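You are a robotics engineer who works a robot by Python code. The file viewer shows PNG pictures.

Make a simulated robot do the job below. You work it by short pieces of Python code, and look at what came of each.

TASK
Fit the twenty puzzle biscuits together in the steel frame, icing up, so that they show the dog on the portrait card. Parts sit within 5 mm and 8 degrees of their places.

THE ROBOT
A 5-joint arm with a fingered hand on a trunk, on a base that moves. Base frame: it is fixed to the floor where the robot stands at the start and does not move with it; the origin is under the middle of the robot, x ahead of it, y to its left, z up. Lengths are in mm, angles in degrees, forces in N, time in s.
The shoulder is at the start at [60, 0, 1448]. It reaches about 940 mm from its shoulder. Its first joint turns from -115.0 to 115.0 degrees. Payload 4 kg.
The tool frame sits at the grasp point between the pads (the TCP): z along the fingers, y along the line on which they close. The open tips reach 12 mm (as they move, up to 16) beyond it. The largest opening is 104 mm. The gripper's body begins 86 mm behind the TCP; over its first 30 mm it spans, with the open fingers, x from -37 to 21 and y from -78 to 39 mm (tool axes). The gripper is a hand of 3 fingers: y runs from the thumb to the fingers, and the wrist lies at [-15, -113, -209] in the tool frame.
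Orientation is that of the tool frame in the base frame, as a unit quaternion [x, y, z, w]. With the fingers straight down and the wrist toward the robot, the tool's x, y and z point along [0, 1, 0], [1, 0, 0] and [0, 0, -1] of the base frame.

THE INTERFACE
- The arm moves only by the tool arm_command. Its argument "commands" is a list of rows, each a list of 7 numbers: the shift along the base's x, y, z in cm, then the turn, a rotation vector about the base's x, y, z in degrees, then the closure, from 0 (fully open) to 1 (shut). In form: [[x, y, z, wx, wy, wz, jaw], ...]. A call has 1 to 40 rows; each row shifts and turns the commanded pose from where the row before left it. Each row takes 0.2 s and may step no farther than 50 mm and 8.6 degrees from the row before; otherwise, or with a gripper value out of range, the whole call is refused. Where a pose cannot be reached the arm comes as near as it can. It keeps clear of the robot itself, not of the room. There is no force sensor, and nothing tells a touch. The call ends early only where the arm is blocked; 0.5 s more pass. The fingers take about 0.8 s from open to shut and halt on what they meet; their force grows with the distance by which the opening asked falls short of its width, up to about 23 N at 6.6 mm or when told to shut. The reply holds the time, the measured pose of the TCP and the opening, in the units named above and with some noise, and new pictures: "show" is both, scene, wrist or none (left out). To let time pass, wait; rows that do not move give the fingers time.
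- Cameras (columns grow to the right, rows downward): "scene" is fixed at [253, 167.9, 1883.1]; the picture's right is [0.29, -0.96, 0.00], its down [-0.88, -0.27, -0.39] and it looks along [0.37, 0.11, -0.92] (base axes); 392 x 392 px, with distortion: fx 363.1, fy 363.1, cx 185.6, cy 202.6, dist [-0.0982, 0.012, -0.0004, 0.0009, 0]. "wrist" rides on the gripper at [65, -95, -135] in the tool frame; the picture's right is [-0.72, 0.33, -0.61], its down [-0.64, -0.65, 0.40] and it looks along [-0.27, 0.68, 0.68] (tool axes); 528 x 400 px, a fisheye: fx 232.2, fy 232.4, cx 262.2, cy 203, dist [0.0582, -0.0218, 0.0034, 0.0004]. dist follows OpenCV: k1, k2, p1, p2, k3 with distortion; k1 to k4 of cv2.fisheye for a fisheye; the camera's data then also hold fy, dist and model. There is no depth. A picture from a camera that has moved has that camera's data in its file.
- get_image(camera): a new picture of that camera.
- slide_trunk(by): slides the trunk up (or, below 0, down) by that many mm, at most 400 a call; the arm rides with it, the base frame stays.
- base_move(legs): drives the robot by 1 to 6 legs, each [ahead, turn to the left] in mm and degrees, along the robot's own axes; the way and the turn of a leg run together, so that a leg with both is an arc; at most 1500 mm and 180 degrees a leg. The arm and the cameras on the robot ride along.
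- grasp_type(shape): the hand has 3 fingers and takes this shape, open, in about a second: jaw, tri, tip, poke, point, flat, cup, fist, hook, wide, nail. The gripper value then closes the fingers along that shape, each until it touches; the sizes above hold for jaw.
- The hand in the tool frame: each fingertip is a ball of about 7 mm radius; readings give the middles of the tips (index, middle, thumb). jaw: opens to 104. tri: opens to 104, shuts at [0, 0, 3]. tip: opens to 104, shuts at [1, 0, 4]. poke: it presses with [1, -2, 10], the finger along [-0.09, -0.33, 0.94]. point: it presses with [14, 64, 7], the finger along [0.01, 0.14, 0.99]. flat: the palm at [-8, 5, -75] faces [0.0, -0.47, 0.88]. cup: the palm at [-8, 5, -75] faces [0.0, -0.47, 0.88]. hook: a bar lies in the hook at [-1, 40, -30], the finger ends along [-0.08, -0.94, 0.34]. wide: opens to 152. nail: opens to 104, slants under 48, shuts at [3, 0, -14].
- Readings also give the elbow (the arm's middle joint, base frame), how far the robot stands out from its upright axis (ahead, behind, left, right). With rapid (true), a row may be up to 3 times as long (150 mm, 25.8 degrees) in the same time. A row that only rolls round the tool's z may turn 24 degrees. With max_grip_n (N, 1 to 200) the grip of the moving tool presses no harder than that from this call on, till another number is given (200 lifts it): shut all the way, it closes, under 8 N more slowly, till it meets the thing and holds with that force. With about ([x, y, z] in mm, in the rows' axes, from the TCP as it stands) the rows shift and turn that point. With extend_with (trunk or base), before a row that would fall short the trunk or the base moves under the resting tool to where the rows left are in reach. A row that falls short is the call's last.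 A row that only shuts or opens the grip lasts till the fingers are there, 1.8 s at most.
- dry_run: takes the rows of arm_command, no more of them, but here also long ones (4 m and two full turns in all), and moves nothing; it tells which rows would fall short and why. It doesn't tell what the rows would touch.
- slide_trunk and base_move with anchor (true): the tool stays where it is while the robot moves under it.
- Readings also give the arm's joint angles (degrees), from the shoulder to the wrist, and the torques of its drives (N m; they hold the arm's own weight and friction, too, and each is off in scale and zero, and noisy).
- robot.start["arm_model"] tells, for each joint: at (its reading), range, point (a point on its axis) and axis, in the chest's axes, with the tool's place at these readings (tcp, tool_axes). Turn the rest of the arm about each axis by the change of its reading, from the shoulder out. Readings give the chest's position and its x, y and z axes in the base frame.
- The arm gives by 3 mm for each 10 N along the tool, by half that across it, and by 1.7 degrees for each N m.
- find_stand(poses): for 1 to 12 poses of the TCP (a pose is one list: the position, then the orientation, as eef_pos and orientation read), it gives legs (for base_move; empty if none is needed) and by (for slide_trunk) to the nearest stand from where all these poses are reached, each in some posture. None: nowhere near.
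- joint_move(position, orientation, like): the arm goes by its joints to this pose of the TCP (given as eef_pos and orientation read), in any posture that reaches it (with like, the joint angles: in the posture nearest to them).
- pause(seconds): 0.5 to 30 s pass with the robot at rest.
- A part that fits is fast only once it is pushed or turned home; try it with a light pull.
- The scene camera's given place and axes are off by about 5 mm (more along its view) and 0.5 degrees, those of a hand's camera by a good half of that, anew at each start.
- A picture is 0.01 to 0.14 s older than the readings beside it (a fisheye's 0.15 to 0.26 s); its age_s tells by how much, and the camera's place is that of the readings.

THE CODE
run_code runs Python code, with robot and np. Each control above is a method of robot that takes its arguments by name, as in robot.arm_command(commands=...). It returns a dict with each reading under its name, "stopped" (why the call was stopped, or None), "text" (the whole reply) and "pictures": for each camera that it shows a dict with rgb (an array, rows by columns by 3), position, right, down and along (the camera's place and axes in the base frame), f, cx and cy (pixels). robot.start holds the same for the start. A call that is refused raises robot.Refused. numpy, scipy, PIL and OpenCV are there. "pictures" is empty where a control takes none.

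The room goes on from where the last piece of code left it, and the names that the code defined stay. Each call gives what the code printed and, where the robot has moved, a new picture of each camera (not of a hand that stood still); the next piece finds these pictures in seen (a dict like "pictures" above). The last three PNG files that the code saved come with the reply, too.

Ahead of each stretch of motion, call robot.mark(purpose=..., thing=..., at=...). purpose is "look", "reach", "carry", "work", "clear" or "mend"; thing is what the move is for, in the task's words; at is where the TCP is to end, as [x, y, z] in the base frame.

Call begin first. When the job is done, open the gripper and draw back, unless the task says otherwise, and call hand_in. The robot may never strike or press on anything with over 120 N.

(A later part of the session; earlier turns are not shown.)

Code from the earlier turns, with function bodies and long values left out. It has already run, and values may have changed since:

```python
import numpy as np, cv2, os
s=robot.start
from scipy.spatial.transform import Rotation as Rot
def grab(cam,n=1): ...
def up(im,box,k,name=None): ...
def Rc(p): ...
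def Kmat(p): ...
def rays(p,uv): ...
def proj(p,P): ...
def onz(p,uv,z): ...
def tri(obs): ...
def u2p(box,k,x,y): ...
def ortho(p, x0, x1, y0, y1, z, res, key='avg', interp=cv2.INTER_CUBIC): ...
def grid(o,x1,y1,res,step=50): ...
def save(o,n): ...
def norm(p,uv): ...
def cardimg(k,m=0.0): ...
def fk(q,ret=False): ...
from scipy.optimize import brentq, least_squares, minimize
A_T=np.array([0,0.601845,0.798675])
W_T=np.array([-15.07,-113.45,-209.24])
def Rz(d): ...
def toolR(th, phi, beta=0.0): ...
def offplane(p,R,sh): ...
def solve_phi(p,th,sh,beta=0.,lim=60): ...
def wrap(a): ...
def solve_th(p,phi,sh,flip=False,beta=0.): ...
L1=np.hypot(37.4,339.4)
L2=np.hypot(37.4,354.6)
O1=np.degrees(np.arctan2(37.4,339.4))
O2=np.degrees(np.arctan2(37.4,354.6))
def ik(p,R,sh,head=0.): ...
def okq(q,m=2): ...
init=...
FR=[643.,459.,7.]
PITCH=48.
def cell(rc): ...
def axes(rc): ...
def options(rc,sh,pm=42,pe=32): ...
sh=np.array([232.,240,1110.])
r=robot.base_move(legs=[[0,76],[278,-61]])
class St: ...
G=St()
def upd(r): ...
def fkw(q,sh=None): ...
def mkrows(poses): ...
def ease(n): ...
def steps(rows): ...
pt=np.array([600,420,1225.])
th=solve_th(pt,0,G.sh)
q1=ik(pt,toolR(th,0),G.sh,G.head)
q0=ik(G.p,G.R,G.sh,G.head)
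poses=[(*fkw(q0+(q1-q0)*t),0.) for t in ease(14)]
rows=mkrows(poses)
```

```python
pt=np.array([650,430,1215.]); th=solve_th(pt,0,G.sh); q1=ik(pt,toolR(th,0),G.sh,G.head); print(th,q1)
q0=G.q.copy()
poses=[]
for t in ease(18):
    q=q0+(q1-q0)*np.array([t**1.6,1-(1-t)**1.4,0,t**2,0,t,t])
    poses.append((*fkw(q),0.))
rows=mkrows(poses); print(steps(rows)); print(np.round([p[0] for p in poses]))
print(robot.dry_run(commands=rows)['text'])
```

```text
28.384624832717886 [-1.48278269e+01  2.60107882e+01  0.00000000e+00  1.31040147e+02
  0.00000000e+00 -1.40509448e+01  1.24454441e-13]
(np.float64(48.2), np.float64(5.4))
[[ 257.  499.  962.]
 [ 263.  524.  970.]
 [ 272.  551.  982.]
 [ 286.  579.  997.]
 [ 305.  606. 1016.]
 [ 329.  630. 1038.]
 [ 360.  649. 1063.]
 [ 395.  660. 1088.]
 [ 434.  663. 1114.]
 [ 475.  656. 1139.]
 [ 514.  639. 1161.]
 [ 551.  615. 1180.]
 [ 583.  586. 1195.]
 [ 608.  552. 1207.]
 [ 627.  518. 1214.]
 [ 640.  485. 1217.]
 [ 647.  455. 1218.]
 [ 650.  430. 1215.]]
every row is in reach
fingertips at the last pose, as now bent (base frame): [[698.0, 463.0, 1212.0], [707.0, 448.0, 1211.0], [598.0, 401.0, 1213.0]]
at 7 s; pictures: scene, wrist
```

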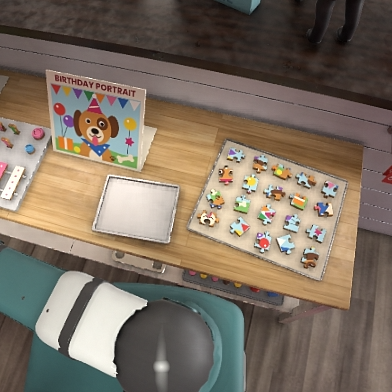

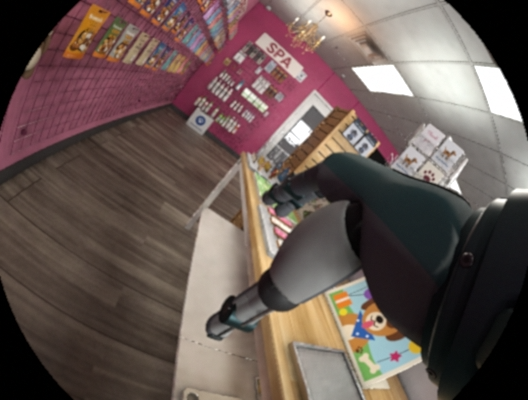

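```python
robot.mark(purpose='reach',thing='puzzle biscuits on the tray',at=[650,430,875])
r=robot.arm_command(commands=rows); upd(r); G.p,G.R,_=poses[-1]
print(r['text']); print('err',G.mp-G.p,np.degrees(Rot.from_matrix(G.mR@G.R.T).as_rotvec()))
if r['stopped'] is None:
    r=robot.grasp_type(shape='tip'); upd(r); print(r['text'])
    r=robot.slide_trunk(by=-340); upd(r); print(r['text'])
```

```text
time: 11.1
eef_pos: [653.2, 428.9, 1217.1]
orientation: [0.512, 0.859, 0.001, 0.003]
finger_gap: 104.0
shape: jaw
fingertips: [[6.5, 58.3, 2.6], [-11.3, 59.4, 4.0], [-0.2, -59.2, 2.0]]
joint angles: [-14.6, 26.1, 0.0, 130.6, 0.0, -13.9, -0.4]
joint torques: [0.71, -13.2, -0.49, -5.1, 0.03, -0.79, 0.09]
elbow: [403.7, 280.3, 1734.8]
joints allow a turn about the tool's z of: [0.0, 0.0]
trunk travel left (down, up): [-961.0, 29.0]
robot x, y, heading: [183.4, 178.4, 13.7]
stands out: [591.0, 286.0, 326.0, 326.0]
chest position: [185.0, 180.0, 1446.1]
chest axes: [[0.9722, 0.2343, -0.0001], [-0.2343, 0.9722, -0.0002], [0.0, 0.0002, 1.0]]
err [ 3.13578657 -1.11720088  2.02664828] [-0.09642151 -0.34897013  0.0251856 ]
time: 12.0
eef_pos: [653.2, 428.6, 1217.1]
orientation: [0.512, 0.859, -0.001, 0.001]
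finger_gap: 103.4
shape: tip
fingertips: [[1.7, 58.6, 2.4], [-9.0, -3.9, -45.9], [-0.2, -59.2, 2.0]]
joint angles: [-14.6, 26.1, 0.0, 130.4, 0.0, -13.5, -0.4]
joint torques: [0.45, -12.49, -0.36, -5.09, -0.01, -0.74, 0.1]
elbow: [403.7, 280.3, 1734.8]
trunk travel left (down, up): [-961.0, 29.0]
robot x, y, heading: [183.4, 178.4, 13.7]
stands out: [579.0, 286.0, 326.0, 326.0]
chest position: [185.0, 179.9, 1446.1]
chest axes: [[0.9722, 0.2343, 0.0], [-0.2343, 0.9722, -0.0001], [0.0, 0.0001, 1.0]]
time: 16.7
eef_pos: [652.9, 429.2, 875.7]
orientation: [0.512, 0.859, -0.001, 0.001]
finger_gap: 103.8
shape: tip
fingertips: [[0.8, 57.0, 2.1], [-9.0, -4.6, -46.8], [-0.2, -59.2, 2.0]]
joint angles: [-14.6, 26.0, 0.0, 130.4, 0.0, -13.5, -0.4]
joint torques: [0.16, -12.4, -0.66, -5.33, -0.02, -0.82, 0.11]
elbow: [406.4, 276.1, 1397.4]
trunk travel left (down, up): [-621.0, 369.0]
robot x, y, heading: [183.4, 178.4, 13.7]
stands out: [580.0, 286.0, 326.0, 326.0]
chest position: [184.3, 178.0, 1109.3]
chest axes: [[0.9722, 0.2343, 0.0001], [-0.2343, 0.9722, -0.0001], [-0.0001, 0.0, 1.0]]
at 17 s; pictures: scene, wrist
```

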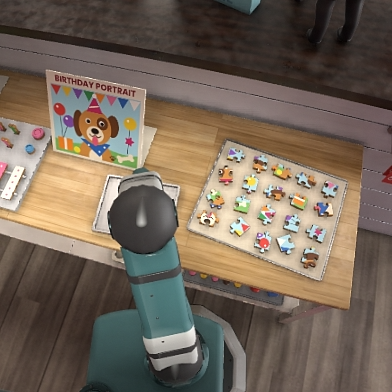

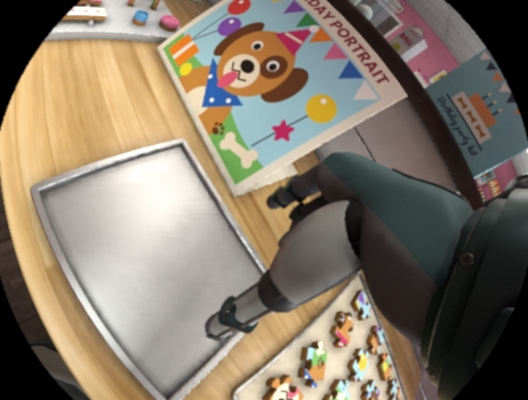

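```python
def grab(cam,n=1):
    ims=[];ps=[];Rs=[]
    for i in range(n):
        r=robot.get_image(camera=cam); p=r['pictures'][cam]; ims.append(p['rgb'].astype(np.float32)); ps.append(p['position']); Rs.append(Rc(p))
    p=dict(p); p['avg']=np.mean(ims,0); p['ps']=np.array(ps); p['Rs']=np.array(Rs); p['position']=np.mean(ps,0)
    Rm=Rot.from_matrix(np.array(Rs)).mean().as_matrix(); p['right'],p['down'],p['along']=Rm.T
    p['sd']=np.std(ims,0).mean(); p['rd']=dict(G.r); p['cmd']=(G.p.copy(),G.R.copy())
    return p
W1=grab('wrist',10); print(W1['ps'],W1['sd']); print(np.degrees(Rot.from_matrix(W1['Rs']@Rc(W1).T).as_rotvec()).round(2))
print('cam in tool',G.mR.T@(W1['position']-G.mp)); print(G.mR.T@Rc(W1))
print(open('now.json').read()[:1500])
up(W1['avg'],(0,0,528,400),3,'a.png')
save(grid(ortho(W1,490.,800.,280.,640.,755,0.3),800,640,0.3),'b.png')
```

```text
[[ 537.9  440.4 1011.5]
 [ 537.9  440.4 1011.5]
 [ 537.9  440.4 1011.5]
 [ 537.9  440.4 1011.5]
 [ 537.9  440.4 1011.5]
 [ 537.9  440.4 1011.5]
 [ 537.9  440.4 1011.5]
 [ 537.9  440.4 1011.5]
 [ 537.9  440.4 1011.5]
 [ 537.9  440.4 1011.5]] 6.913803
[[0. 0. 0.]
 [0. 0. 0.]
 [0. 0. 0.]
 [0. 0. 0.]
 [0. 0. 0.]
 [0. 0. 0.]
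 [0. 0. 0.]
 [0. 0. 0.]
 [0. 0. 0.]
 [0. 0. 0.]]
cam in tool [  64.18733514  -95.91947097 -135.90997423]
[[-0.71826664 -0.64129113 -0.26988651]
 [ 0.32549307 -0.65254218  0.68428281]
 [-0.61493683  0.40365132  0.6774351 ]]
{"scene": "pics/035_scene", "wrist": "pics/035_wrist"}
at 17 s; pictures: a.png, b.png
```

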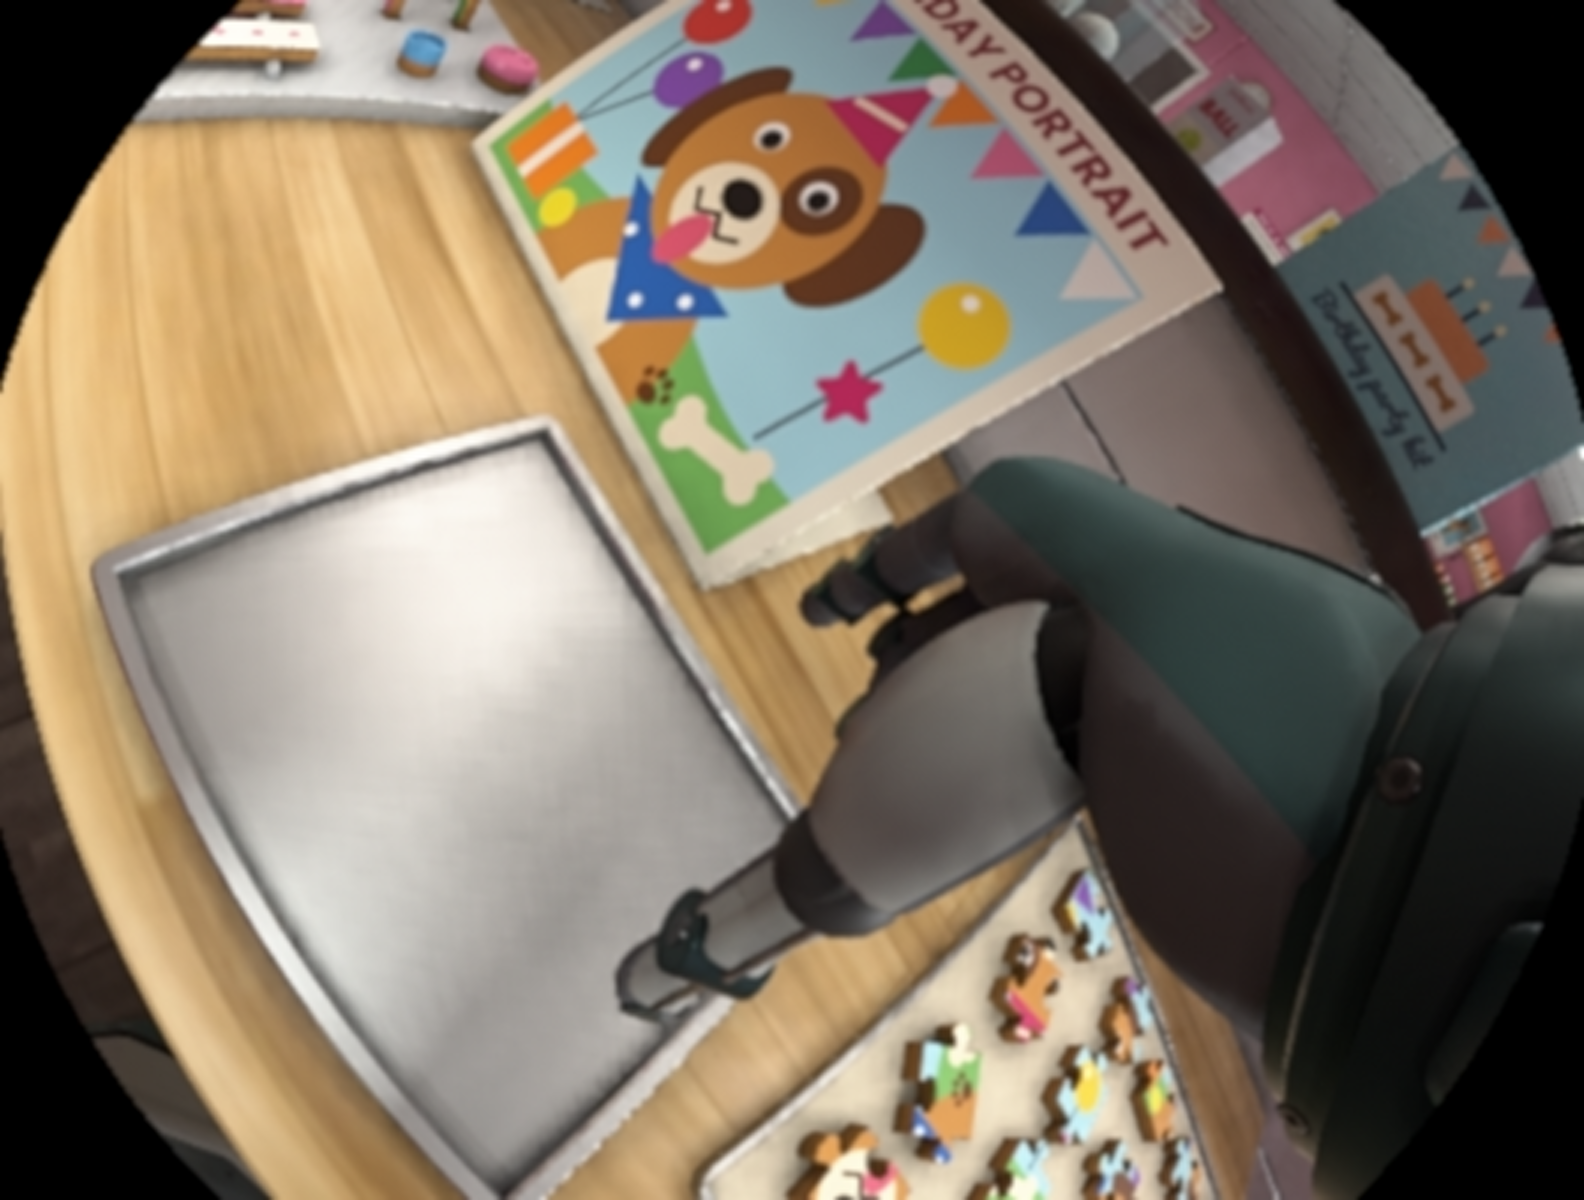

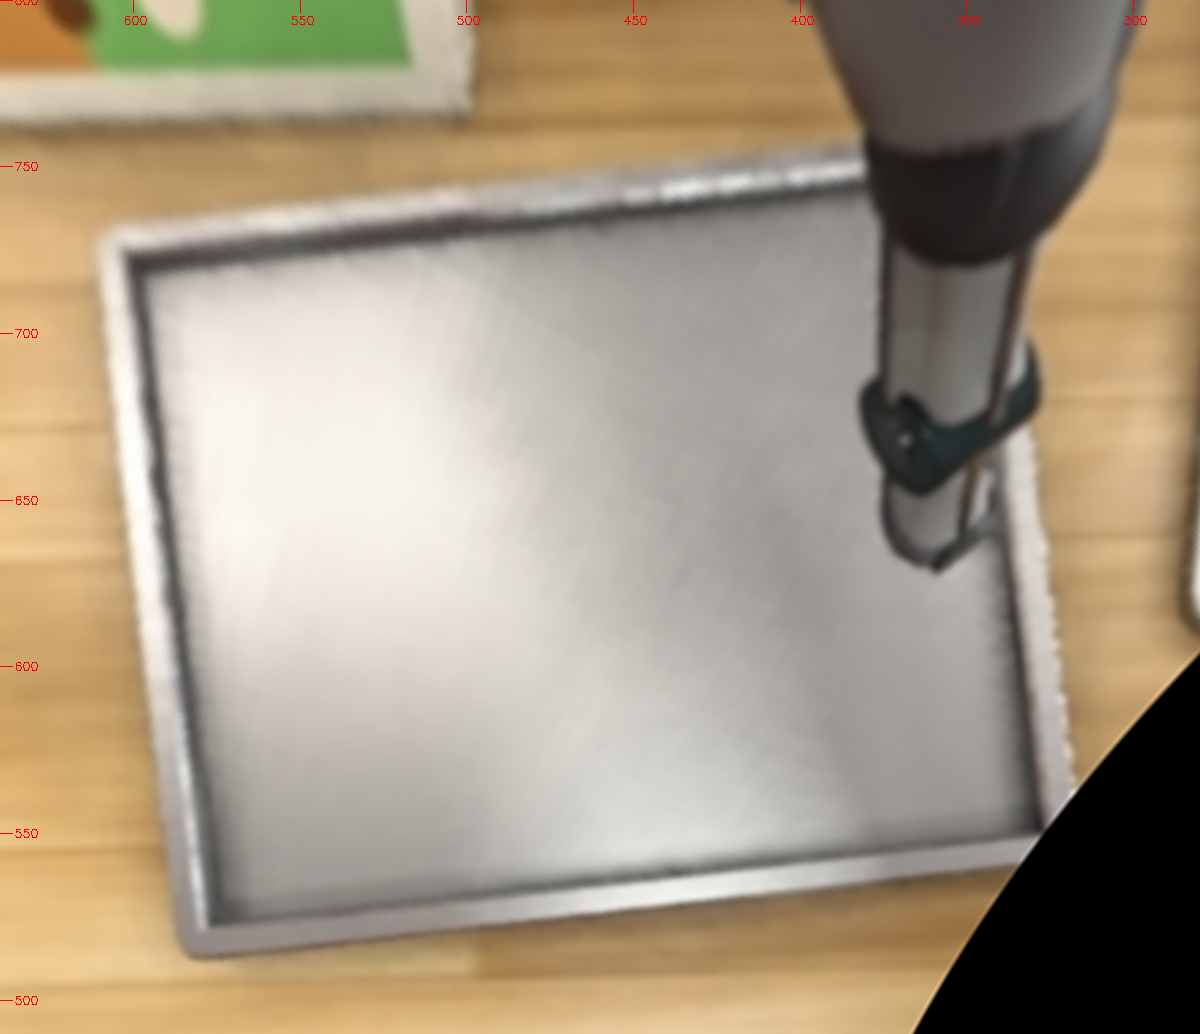

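```python
G.sh=np.array([243.0,192.5,1109.3]); G.p=np.array([653.0,428.9,875.7]); G.R=Rot.from_quat([0.512,0.859,-0.001,0.001]).as_matrix()
print(offplane(G.p,G.R,G.sh),ik(G.p,G.R,G.sh,G.head))
G.phi=0.; G.beta=0.
def pose(p,phi,beta=0.,flip=False):
    p=np.asarray(p,float); return p,toolR(solve_th(p,phi,G.sh,flip,beta),phi,beta)
def run(poses,check=True,**kw):
    rows=mkrows(poses)
    if check:
        t=robot.dry_run(commands=rows)['text']
        if 'every row is in reach' not in t: print(t); raise RuntimeError('dry run')
    r=robot.arm_command(commands=rows,**kw); upd(r); G.p,G.R,G.jaw=poses[-1]
    e=G.mp-G.p; er=np.degrees(Rot.from_matrix(G.mR@G.R.T).as_rotvec())
    print('t',r['time'],'n',len(rows),'stopped',r['stopped'],'pos',G.mp,'err',e.round(1),er.round(1),'gap',r['finger_gap'],'tips',r['fingertips'][0],r['fingertips'][2],'chest',r['chest position'])
    return r
def seg(p0,ph0,j0,p1,ph1,j1,v=35.,w=6.,n=None,b0=0.,b1=0.,flip=False):
    p0=np.asarray(p0,float);p1=np.asarray(p1,float)
    if n is None:
        a=Rot.from_matrix(pose(p1,ph1,b1,flip)[1]@pose(p0,ph0,b0,flip)[1].T).magnitude()
        n=int(max(1,np.ceil(max(np.linalg.norm(p1-p0)/v,np.degrees(a)/w))))
    return [(*pose(p0+(p1-p0)*t,ph0+(ph1-ph0)*t,b0+(b1-b0)*t,flip),j0+(j1-j0)*t) for t in ease(n)]
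robot.mark(purpose='reach',thing='first corner biscuit',at=[745,130,850])
r=run(seg(G.p,0,0,[745,130,850],0,0.25))
W2=grab('wrist',12); up(W2['avg'],(0,0,528,400),3,'a.png')
save(grid(ortho(W2,600.,1000.,-50.,400.,770,0.3),1000,400,0.3),'b.png')
```

```text
0.0004958169918453104 [-14.60071637  26.59259942   0.         130.14246554   0.
 -13.6955895   -0.2990508 ]
t 19.6 n 9 stopped None pos [743.2 133.2 850.4] err [-1.8  3.2  0.4] [0.  0.2 0.1] gap 19.0 tips [-0.1, 27.5, 8.2] [1.6, -24.3, 3.4] chest [184.5, 177.9, 1109.3]
at 20 s; pictures: scene, wrist, a.png, b.png
```

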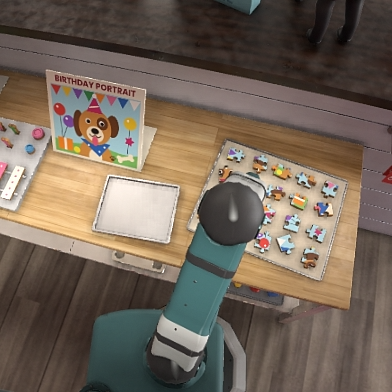

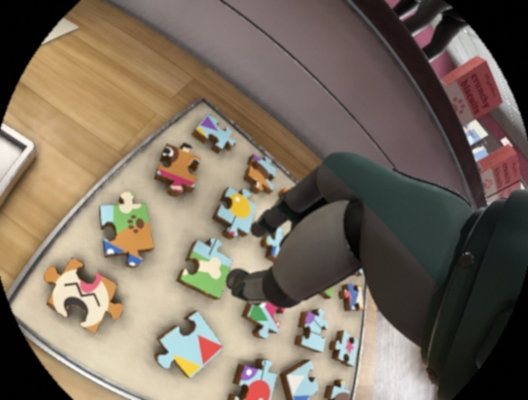

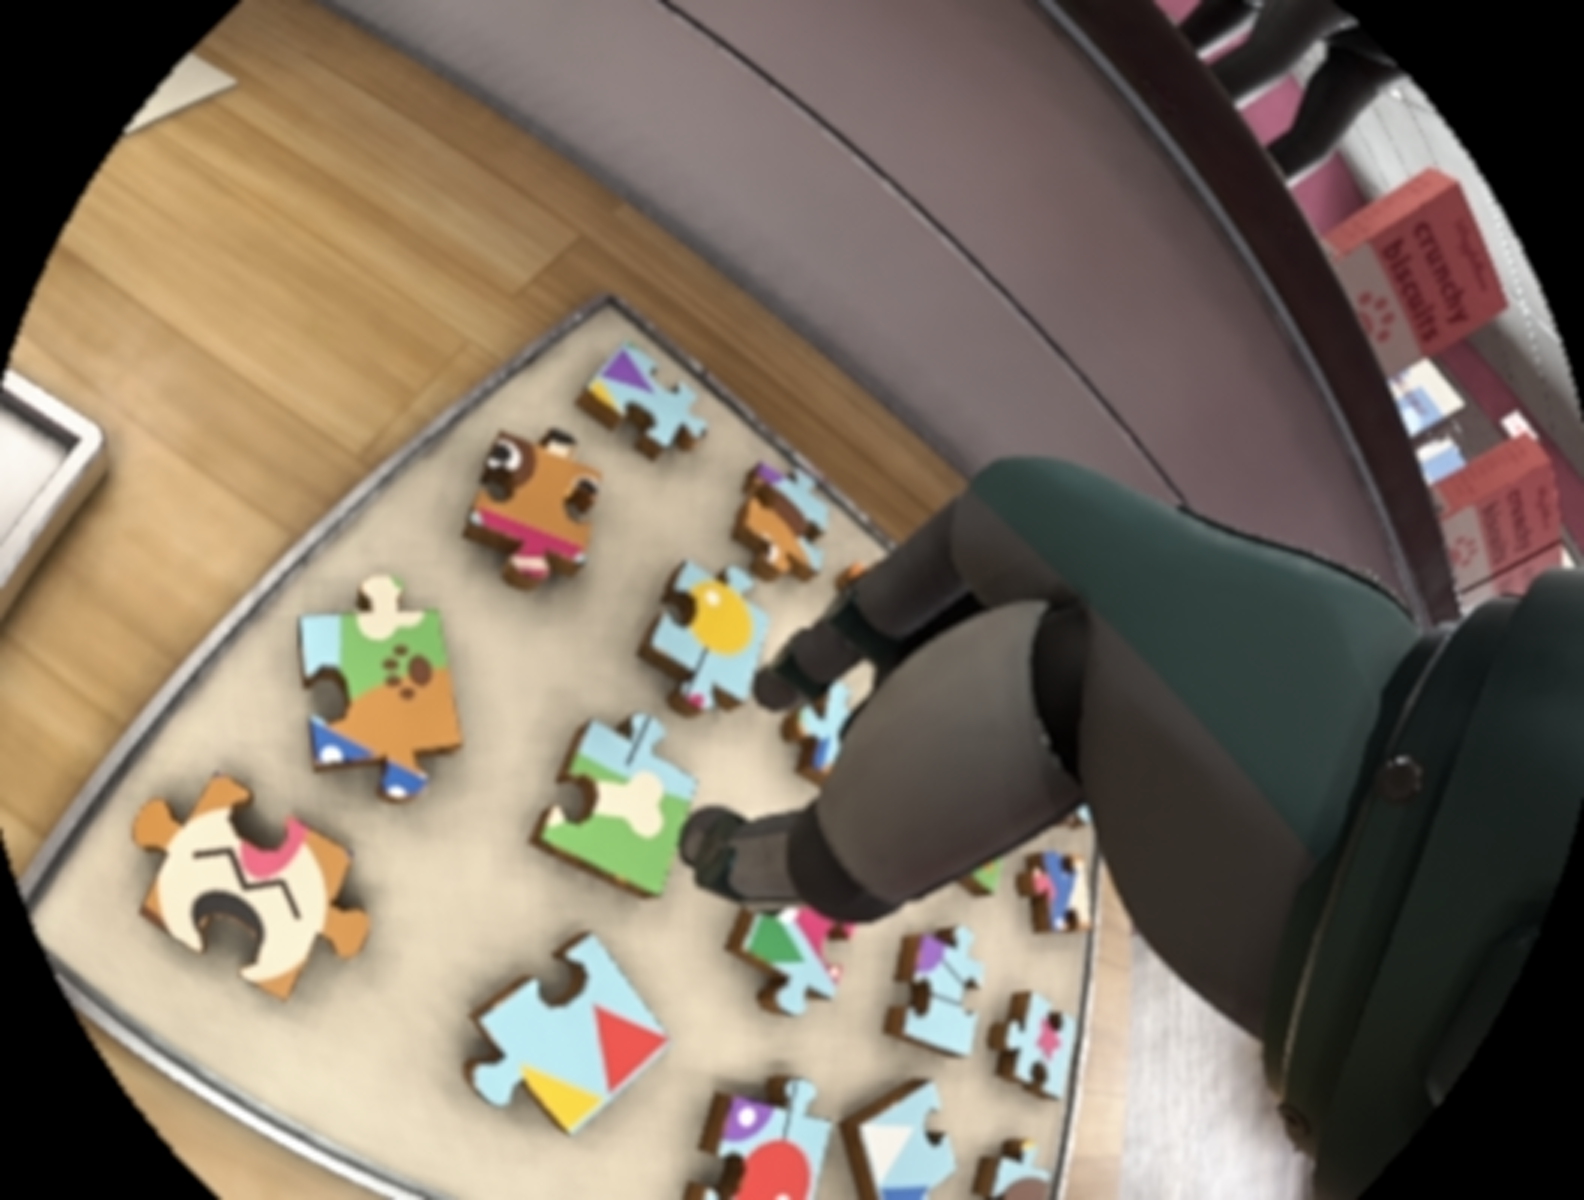

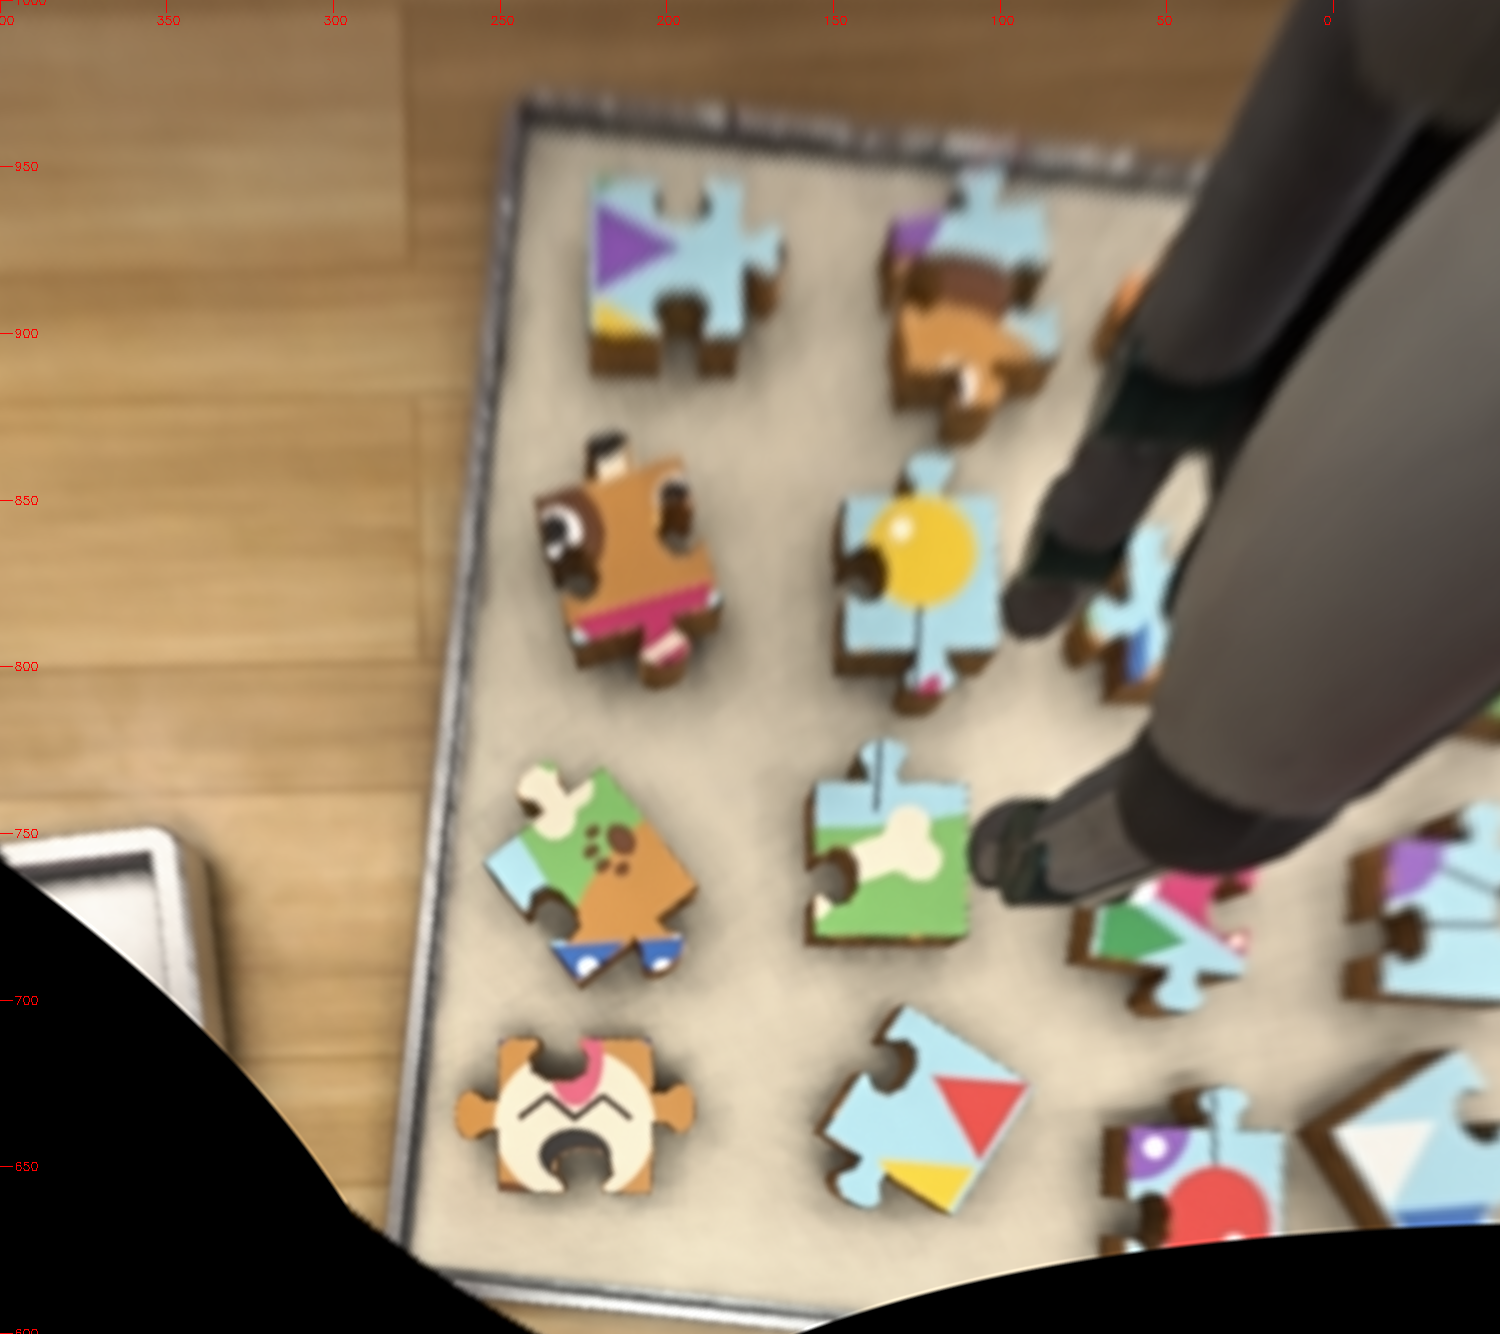

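```python
print(r['text'])
W2b=grab('wrist',30)
print(W2['position'],W2b['position'])
save(grid(ortho(W2b,620.,790.,80.,275.,770,0.13),790,275,0.13,10),'b.png')
def tcp_from_cam(p):
    return p['position']-G.mR@np.array([65,-95,-135.])
print(tcp_from_cam(W2b),G.mR.T@(W2b['position']-G.mp)); print(fkw(G.q)[0])
print(os.listdir('pics')[-6:])
```

```text
time: 19.6
eef_pos: [743.2, 133.2, 850.4]
orientation: [0.759, 0.652, -0.001, -0.001]
finger_gap: 19.0
shape: tip
fingertips: [[-0.1, 27.5, 8.2], [-8.9, -3.8, -50.1], [1.6, -24.3, 3.4]]
joint angles: [22.2, 33.0, 0.0, 123.9, 0.0, -13.8, -0.1]
joint torques: [0.26, -14.44, -0.41, -5.06, -0.02, -0.69, 0.14]
elbow: [458.5, 163.2, 1374.1]
joints allow a turn about the tool's z of: [0.0, 0.0]
trunk travel left (down, up): [-621.0, 369.0]
robot x, y, heading: [183.4, 178.4, 13.7]
stands out: [574.0, 286.0, 326.0, 326.0]
chest position: [184.5, 177.9, 1109.3]
chest axes: [[0.9722, 0.2343, 0.0], [-0.2343, 0.9722, 0.0], [0.0, 0.0, 1.0]]
[659.9 210.3 985.2] [659.9 210.3 985.2]
[743.63086646 131.74634818 849.94666071] [  63.62804201  -94.3535768  -134.5481877 ]
[742.38511526 131.69425606 852.63941812]
['001_scene.json', '061_wrist.json', '012_scene.json', '067_wrist.json', '035_wrist.png', '070_wrist.png']
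at 20 s; pictures: b.png
```

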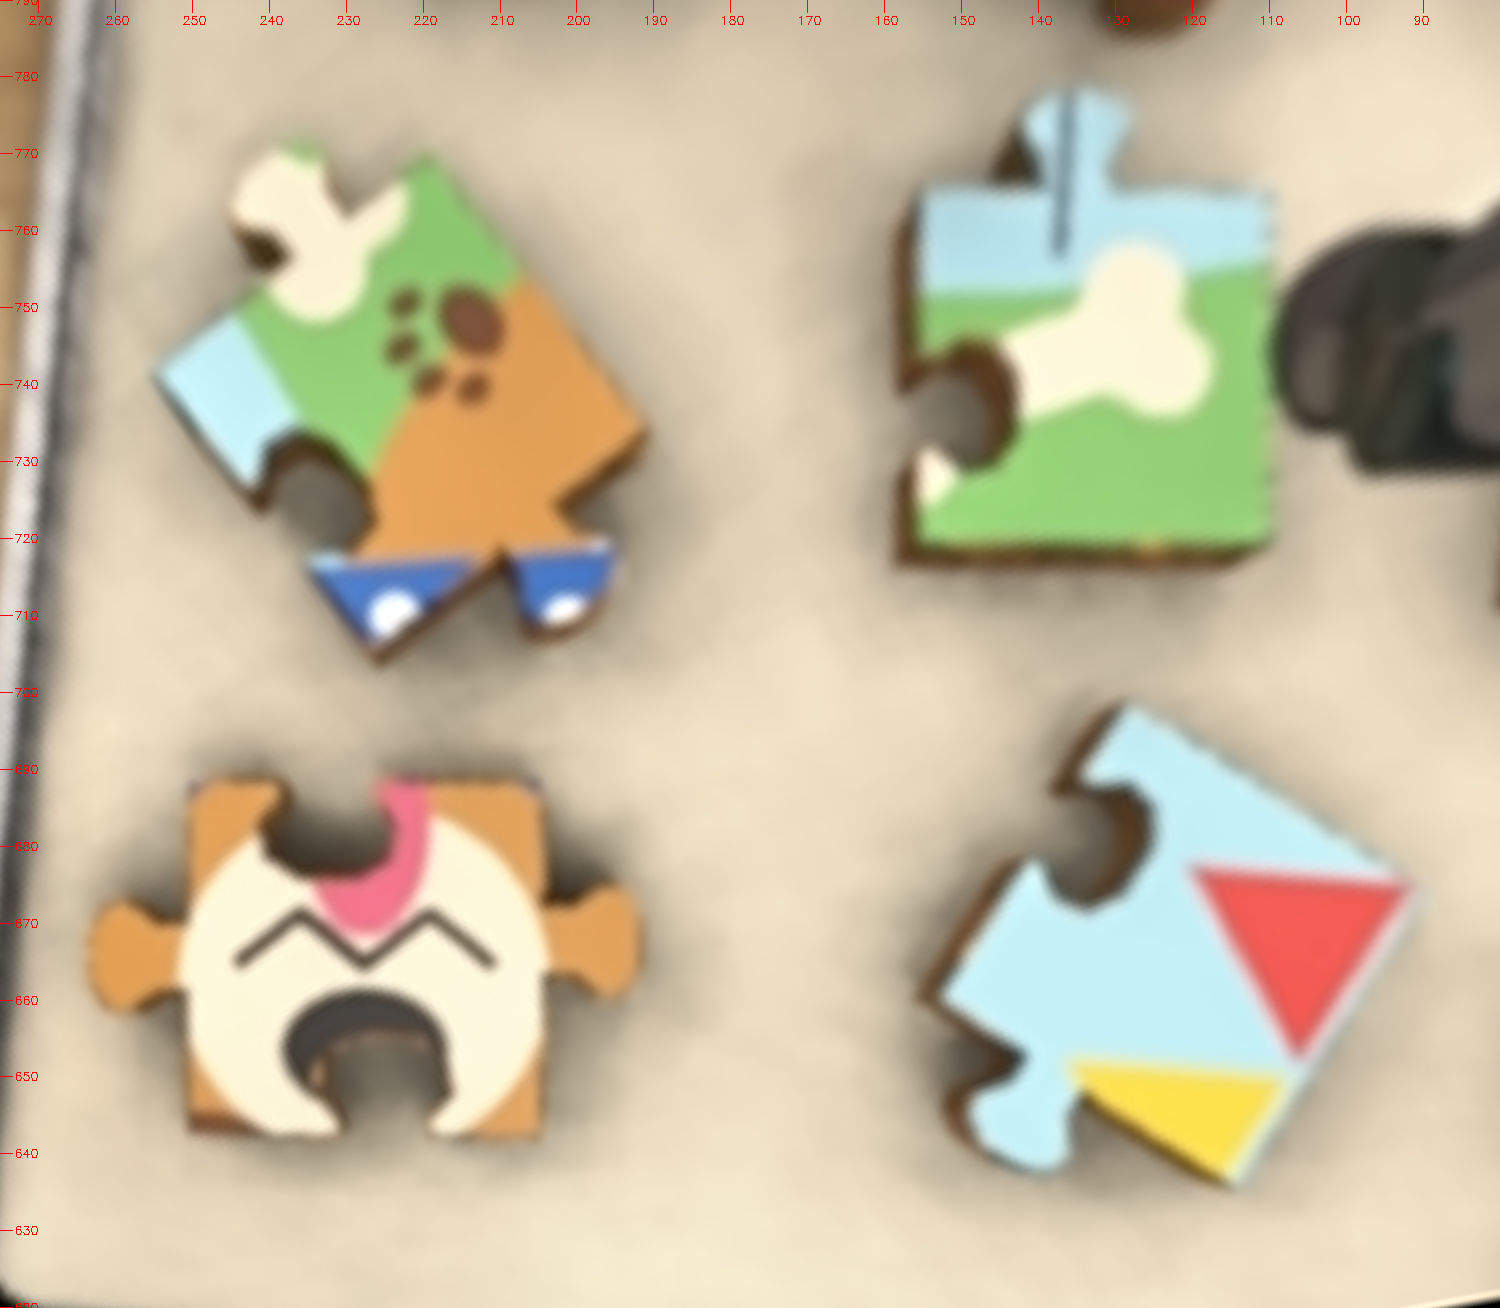

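```python
r=robot.pause(seconds=0.5); upd(r); print(r['text'])
W2c=grab('wrist',6); print(W2c['position'],G.mR.T@(W2c['position']-G.mp))
def drawtips(W,box,k,tips=None):
    o=up(W['avg'],box,k); tips=W['rd']['fingertips'] if tips is None else tips
    Rt=Rot.from_quat(W['rd']['orientation']).as_matrix(); pt=np.array(W['rd']['eef_pos'])
    for t in tips:
        P=pt+Rt@np.array(t); uv=proj(W,P); rad=7/np.linalg.norm(P-W['position'])*232*k
        cv2.circle(o,(int((uv[0]+.5-box[0])*k),int((uv[1]+.5-box[1])*k)),int(rad),(0,255,0),1)
    return o
save(drawtips(W2c,(200,180,340,320),8),'a.png')
save(drawtips(W1,(180,160,340,350),6),'b.png')
```

```text
time: 20.3
eef_pos: [743.2, 133.3, 850.3]
orientation: [0.759, 0.652, -0.001, -0.001]
finger_gap: 76.5
shape: tip
fingertips: [[0.0, 44.9, 4.2], [-8.9, -4.0, -46.9], [-0.6, -44.7, 3.4]]
joint angles: [22.2, 33.0, 0.0, 123.9, 0.0, -13.8, -0.1]
joint torques: [0.09, -14.18, -0.66, -4.96, -0.01, -0.77, 0.1]
elbow: [458.5, 163.2, 1374.1]
trunk travel left (down, up): [-621.0, 369.0]
robot x, y, heading: [183.4, 178.4, 13.7]
stands out: [589.0, 286.0, 326.0, 326.0]
chest position: [184.5, 177.9, 1109.3]
chest axes: [[0.9722, 0.2343, 0.0], [-0.2343, 0.9722, 0.0], [0.0, 0.0, 1.0]]
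[659.9 210.3 985.1] [  63.52918556  -94.338497   -134.54820908]
at 20 s; pictures: scene, wrist, a.png, b.png
```

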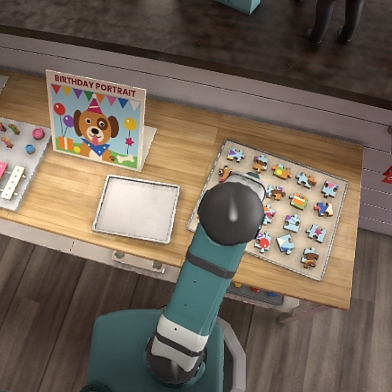

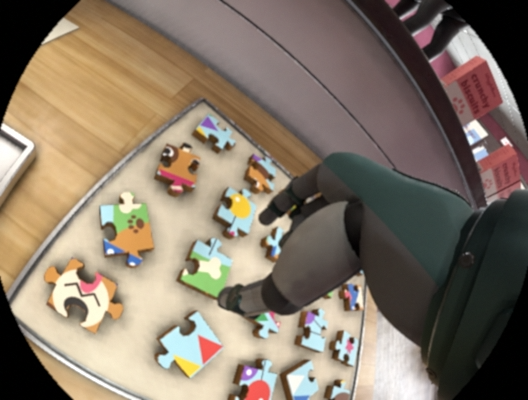

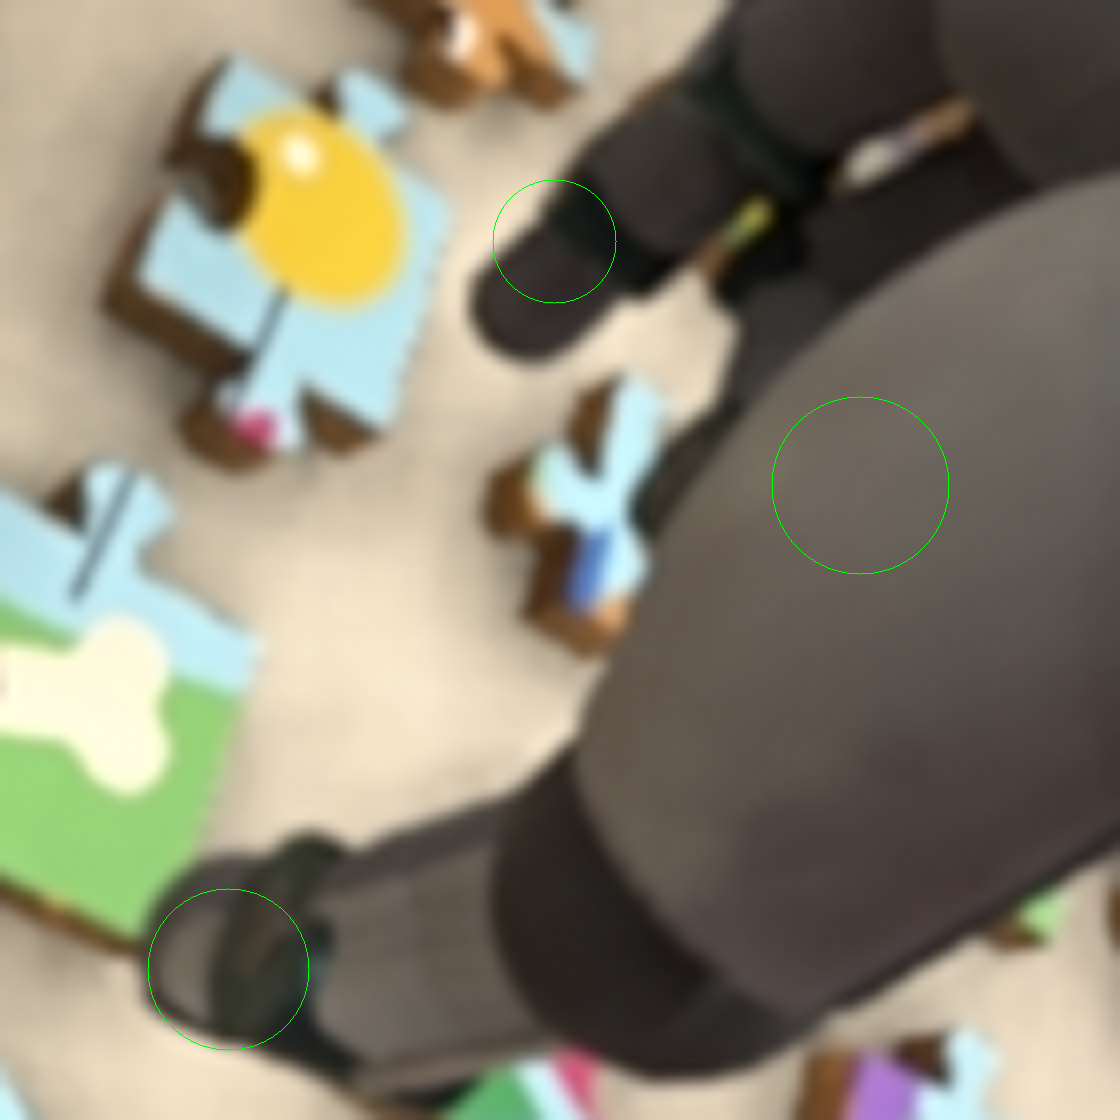

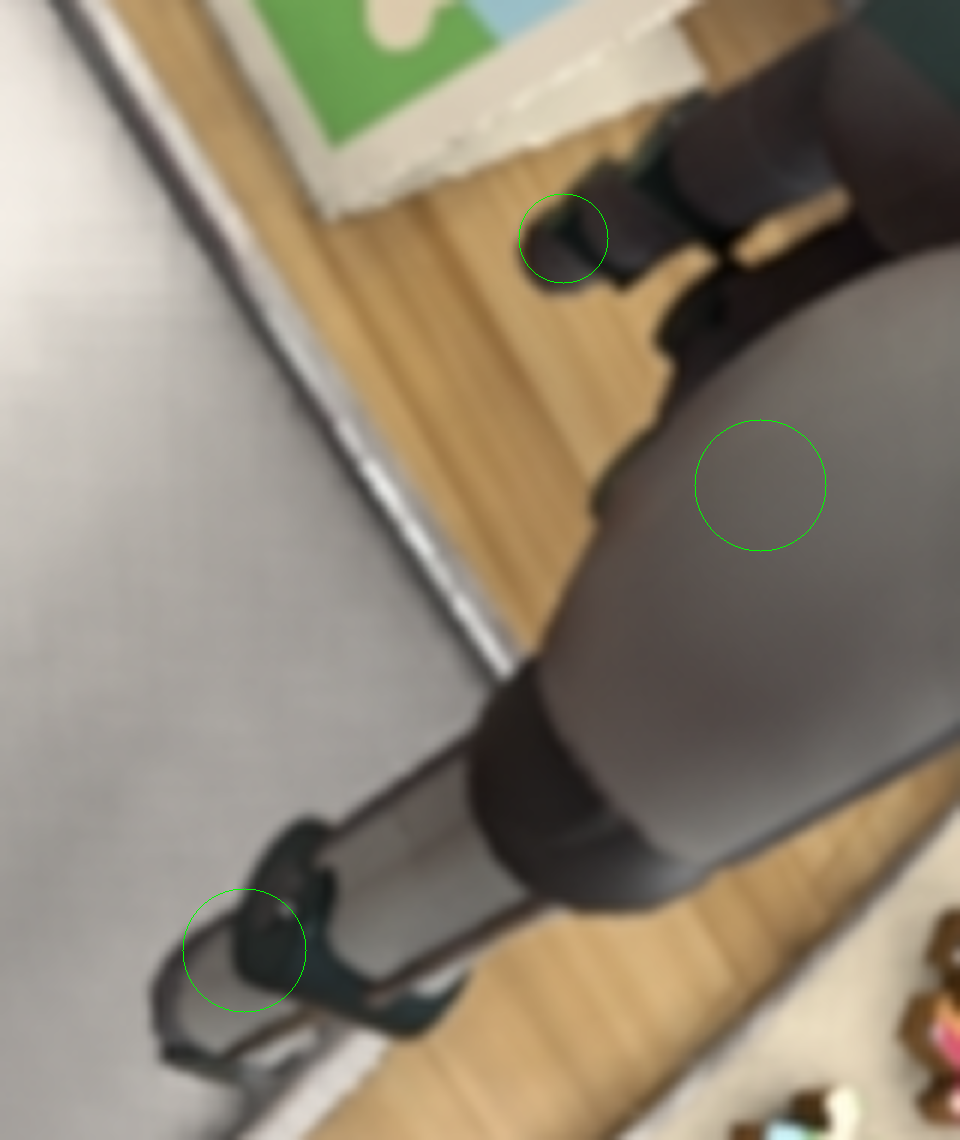

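```python
for i in range(2):
    r=robot.pause(seconds=0.5); upd(r); print(r['time'],r['finger_gap'],r['fingertips'],r['eef_pos'])
W2d=grab('wrist',6); print(W2d['position'],W2d['age_s'],W2c['age_s'],W2['age_s'])
save(drawtips(W2d,(200,180,340,320),8),'a.png')
```

```text
20.8 78.3 [[0.4, 45.8, 4.5], [-8.9, -4.0, -46.9], [0.2, -47.0, 2.9]] [743.2, 133.3, 850.3]
21.3 78.3 [[0.4, 45.8, 4.5], [-8.9, -4.0, -46.9], [0.2, -47.0, 2.9]] [743.2, 133.3, 850.3]
[659.9 210.3 985.1] 0.196 0.174 0.196
at 21 s; pictures: scene, wrist, a.png
```

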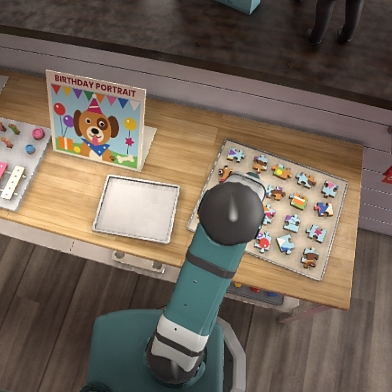

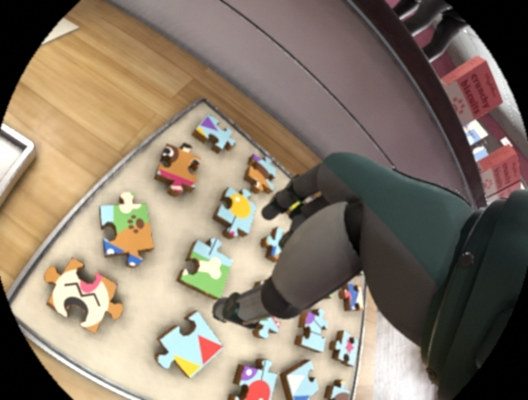

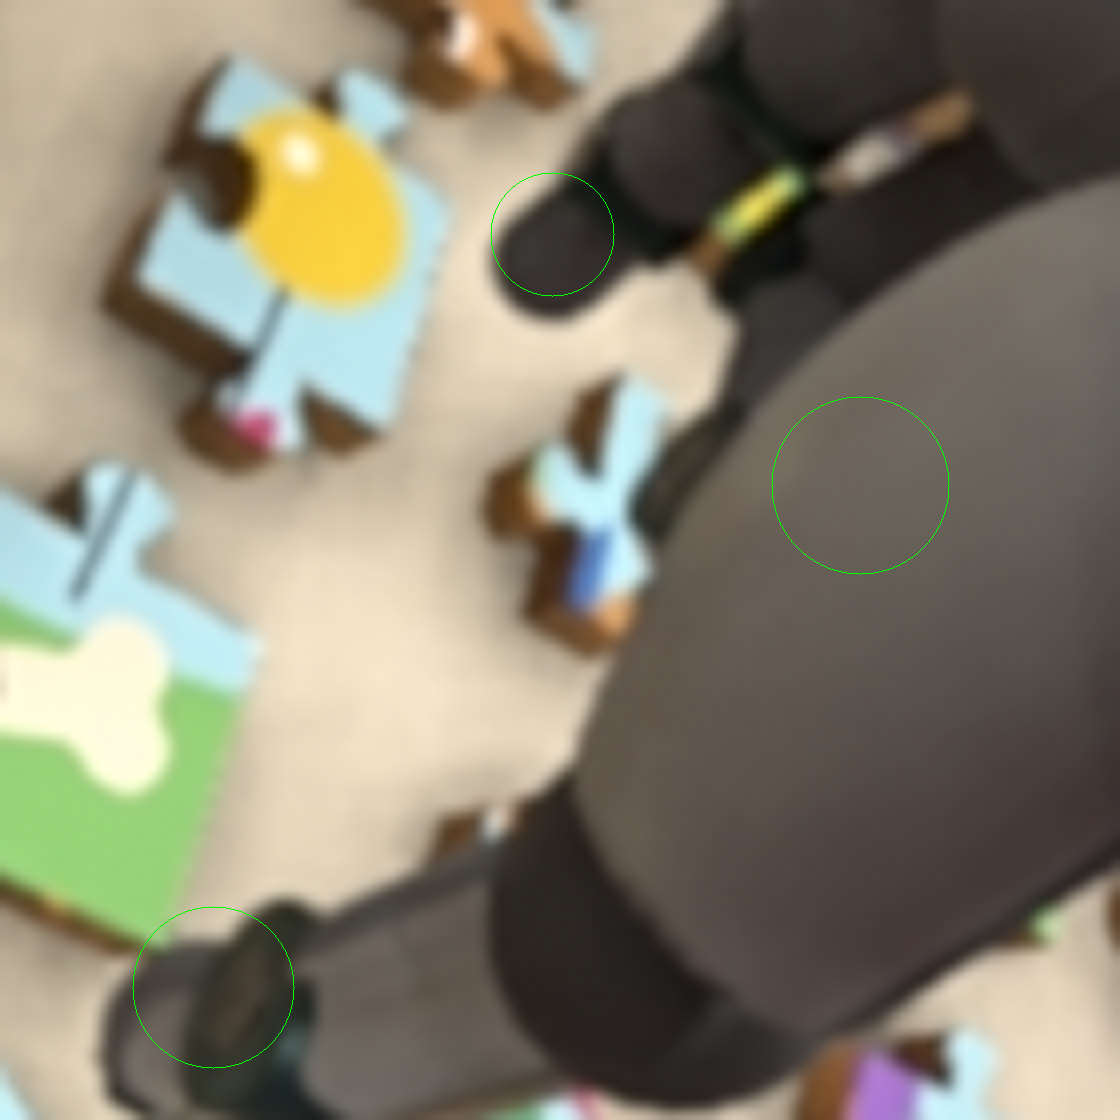

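```python
from scipy import ndimage as ndi
def samp(p,P,key='avg',interp=cv2.INTER_CUBIC):
    uv=proj(p,P).astype(np.float32); sh=uv.shape[:-1]
    if uv.ndim!=3: uv=uv.reshape(1,-1,2)
    o=cv2.remap(p[key].astype(np.float32),uv[...,0],uv[...,1],interp); return o.reshape(*sh,*p[key].shape[2:])
Z0=(0,0)
pw=[u2p(Z0,3,491,147),u2p(Z0,3,705,553),u2p(Z0,3,1142,297),u2p(Z0,3,771,137),u2p(Z0,3,940,87),u2p(Z0,3,723,6)]
pc=np.array([[0,4],[5,4],[5,0],[2.14,1.73],[2.5,0.2],[0.29,1.23]])
Hw,_=cv2.findHomography(pc,norm(W1,pw))
def cardimg(p,H,k,m=0.0):
    U,V=np.meshgrid(np.arange(-m,5+m-1e-9,1/k)+.5/k,np.arange(-m,4+m-1e-9,1/k)+.5/k)
    h=np.stack([U,V,np.ones_like(U)],-1)@H.T
    return samp(p,p['position']+(h/h[...,2:])@Rc(p).T*1000)
o=np.clip(cardimg(W1,Hw,200,0.25),0,255).astype(np.uint8)
for i in range(6): cv2.line(o,(50+200*i,50),(50+200*i,850),(0,0,0),1)
for i in range(5): cv2.line(o,(50,50+200*i),(1050,50+200*i),(0,0,0),1)
save(o,'a.png')
```

```text
at 21 s; pictures: a.png
```

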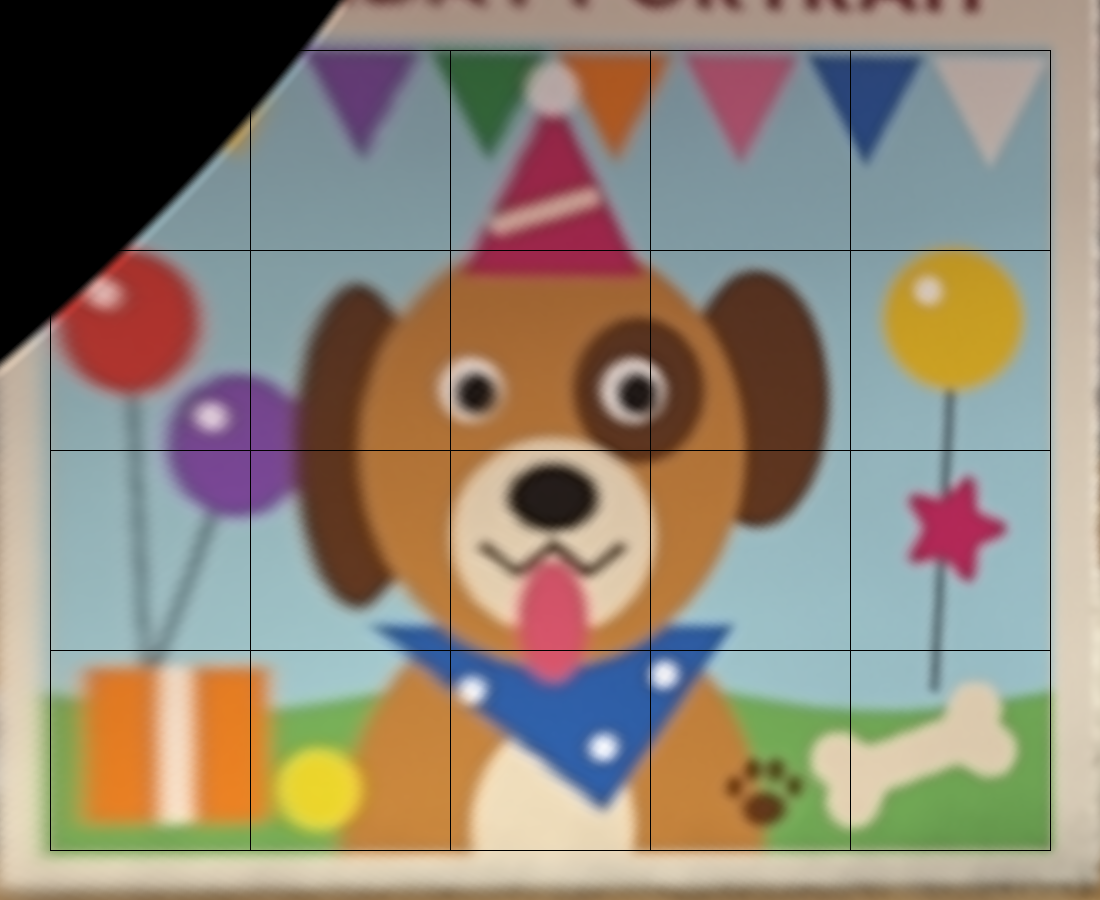

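```python
# --- reference texture (piece frame: x=up, y=left; puzzle coords u right, v down in cells)
def linH(H,corr):  # corr: where the true corners appear in the current rectification
    return H@cv2.getPerspectiveTransform(np.float32([[0,0],[5,0],[5,4],[0,4]]),np.float32(corr))
def edge1d(prof,x):
    g=np.linalg.norm(np.gradient(ndi.gaussian_filter1d(prof,2,axis=0),axis=0),axis=1); w=np.maximum(g-0.5*g.max(),0); return (w*x).sum()/w.sum()
o=cardimg(W1,Hw,200,0.25); ax=(np.arange(1100)+.5)/200-.25
print('left',[round(edge1d(o[a:a+30,25:65].mean(0),ax[25:65]),3) for a in (420,520,620,720,800)])
print('right',[round(edge1d(o[a:a+30,1035:1068].mean(0),ax[1035:1068]),3) for a in (120,220,420,620,720,800)])
print('bottom',[round(edge1d(o[835:870,a:a+30].mean(1),ax[835:870]),3) for a in (100,200,380,660,900,1000)])
print('top',[round(edge1d(o[30:56,a:a+6].mean(1),ax[30:56]),3) for a in (422,675,800,925,1000)])
# flag centres
for k in range(2,8):
    seg_=o[85:95,50+125*k:50+125*(k+1)].mean(0); d=np.linalg.norm(seg_-o[180:190,50+125*k+5].mean(0),axis=1); m=d>d.max()*.5; print(k,round(ax[50+125*k:50+125*(k+1)][m].mean()-(k+.5)*.625,3),end='; ')
```

```text
left [np.float64(-0.037), np.float64(-0.038), np.float64(-0.038), np.float64(-0.032), np.float64(-0.033)]
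right [np.float64(5.009), np.float64(5.01), np.float64(5.012), np.float64(5.013), np.float64(5.012), np.float64(5.013)]
bottom [np.float64(4.024), np.float64(4.021), np.float64(4.016), np.float64(4.009), np.float64(4.004), np.float64(4.001)]
top [np.float64(-0.042), np.float64(-0.038), np.float64(-0.027), np.float64(-0.023), np.float64(-0.026)]
2 -0.002; 3 0.0; 4 -0.035; 5 0.018; 6 0.018; 7 0.018;
at 21 s; pictures: none, as the robot has not moved
```

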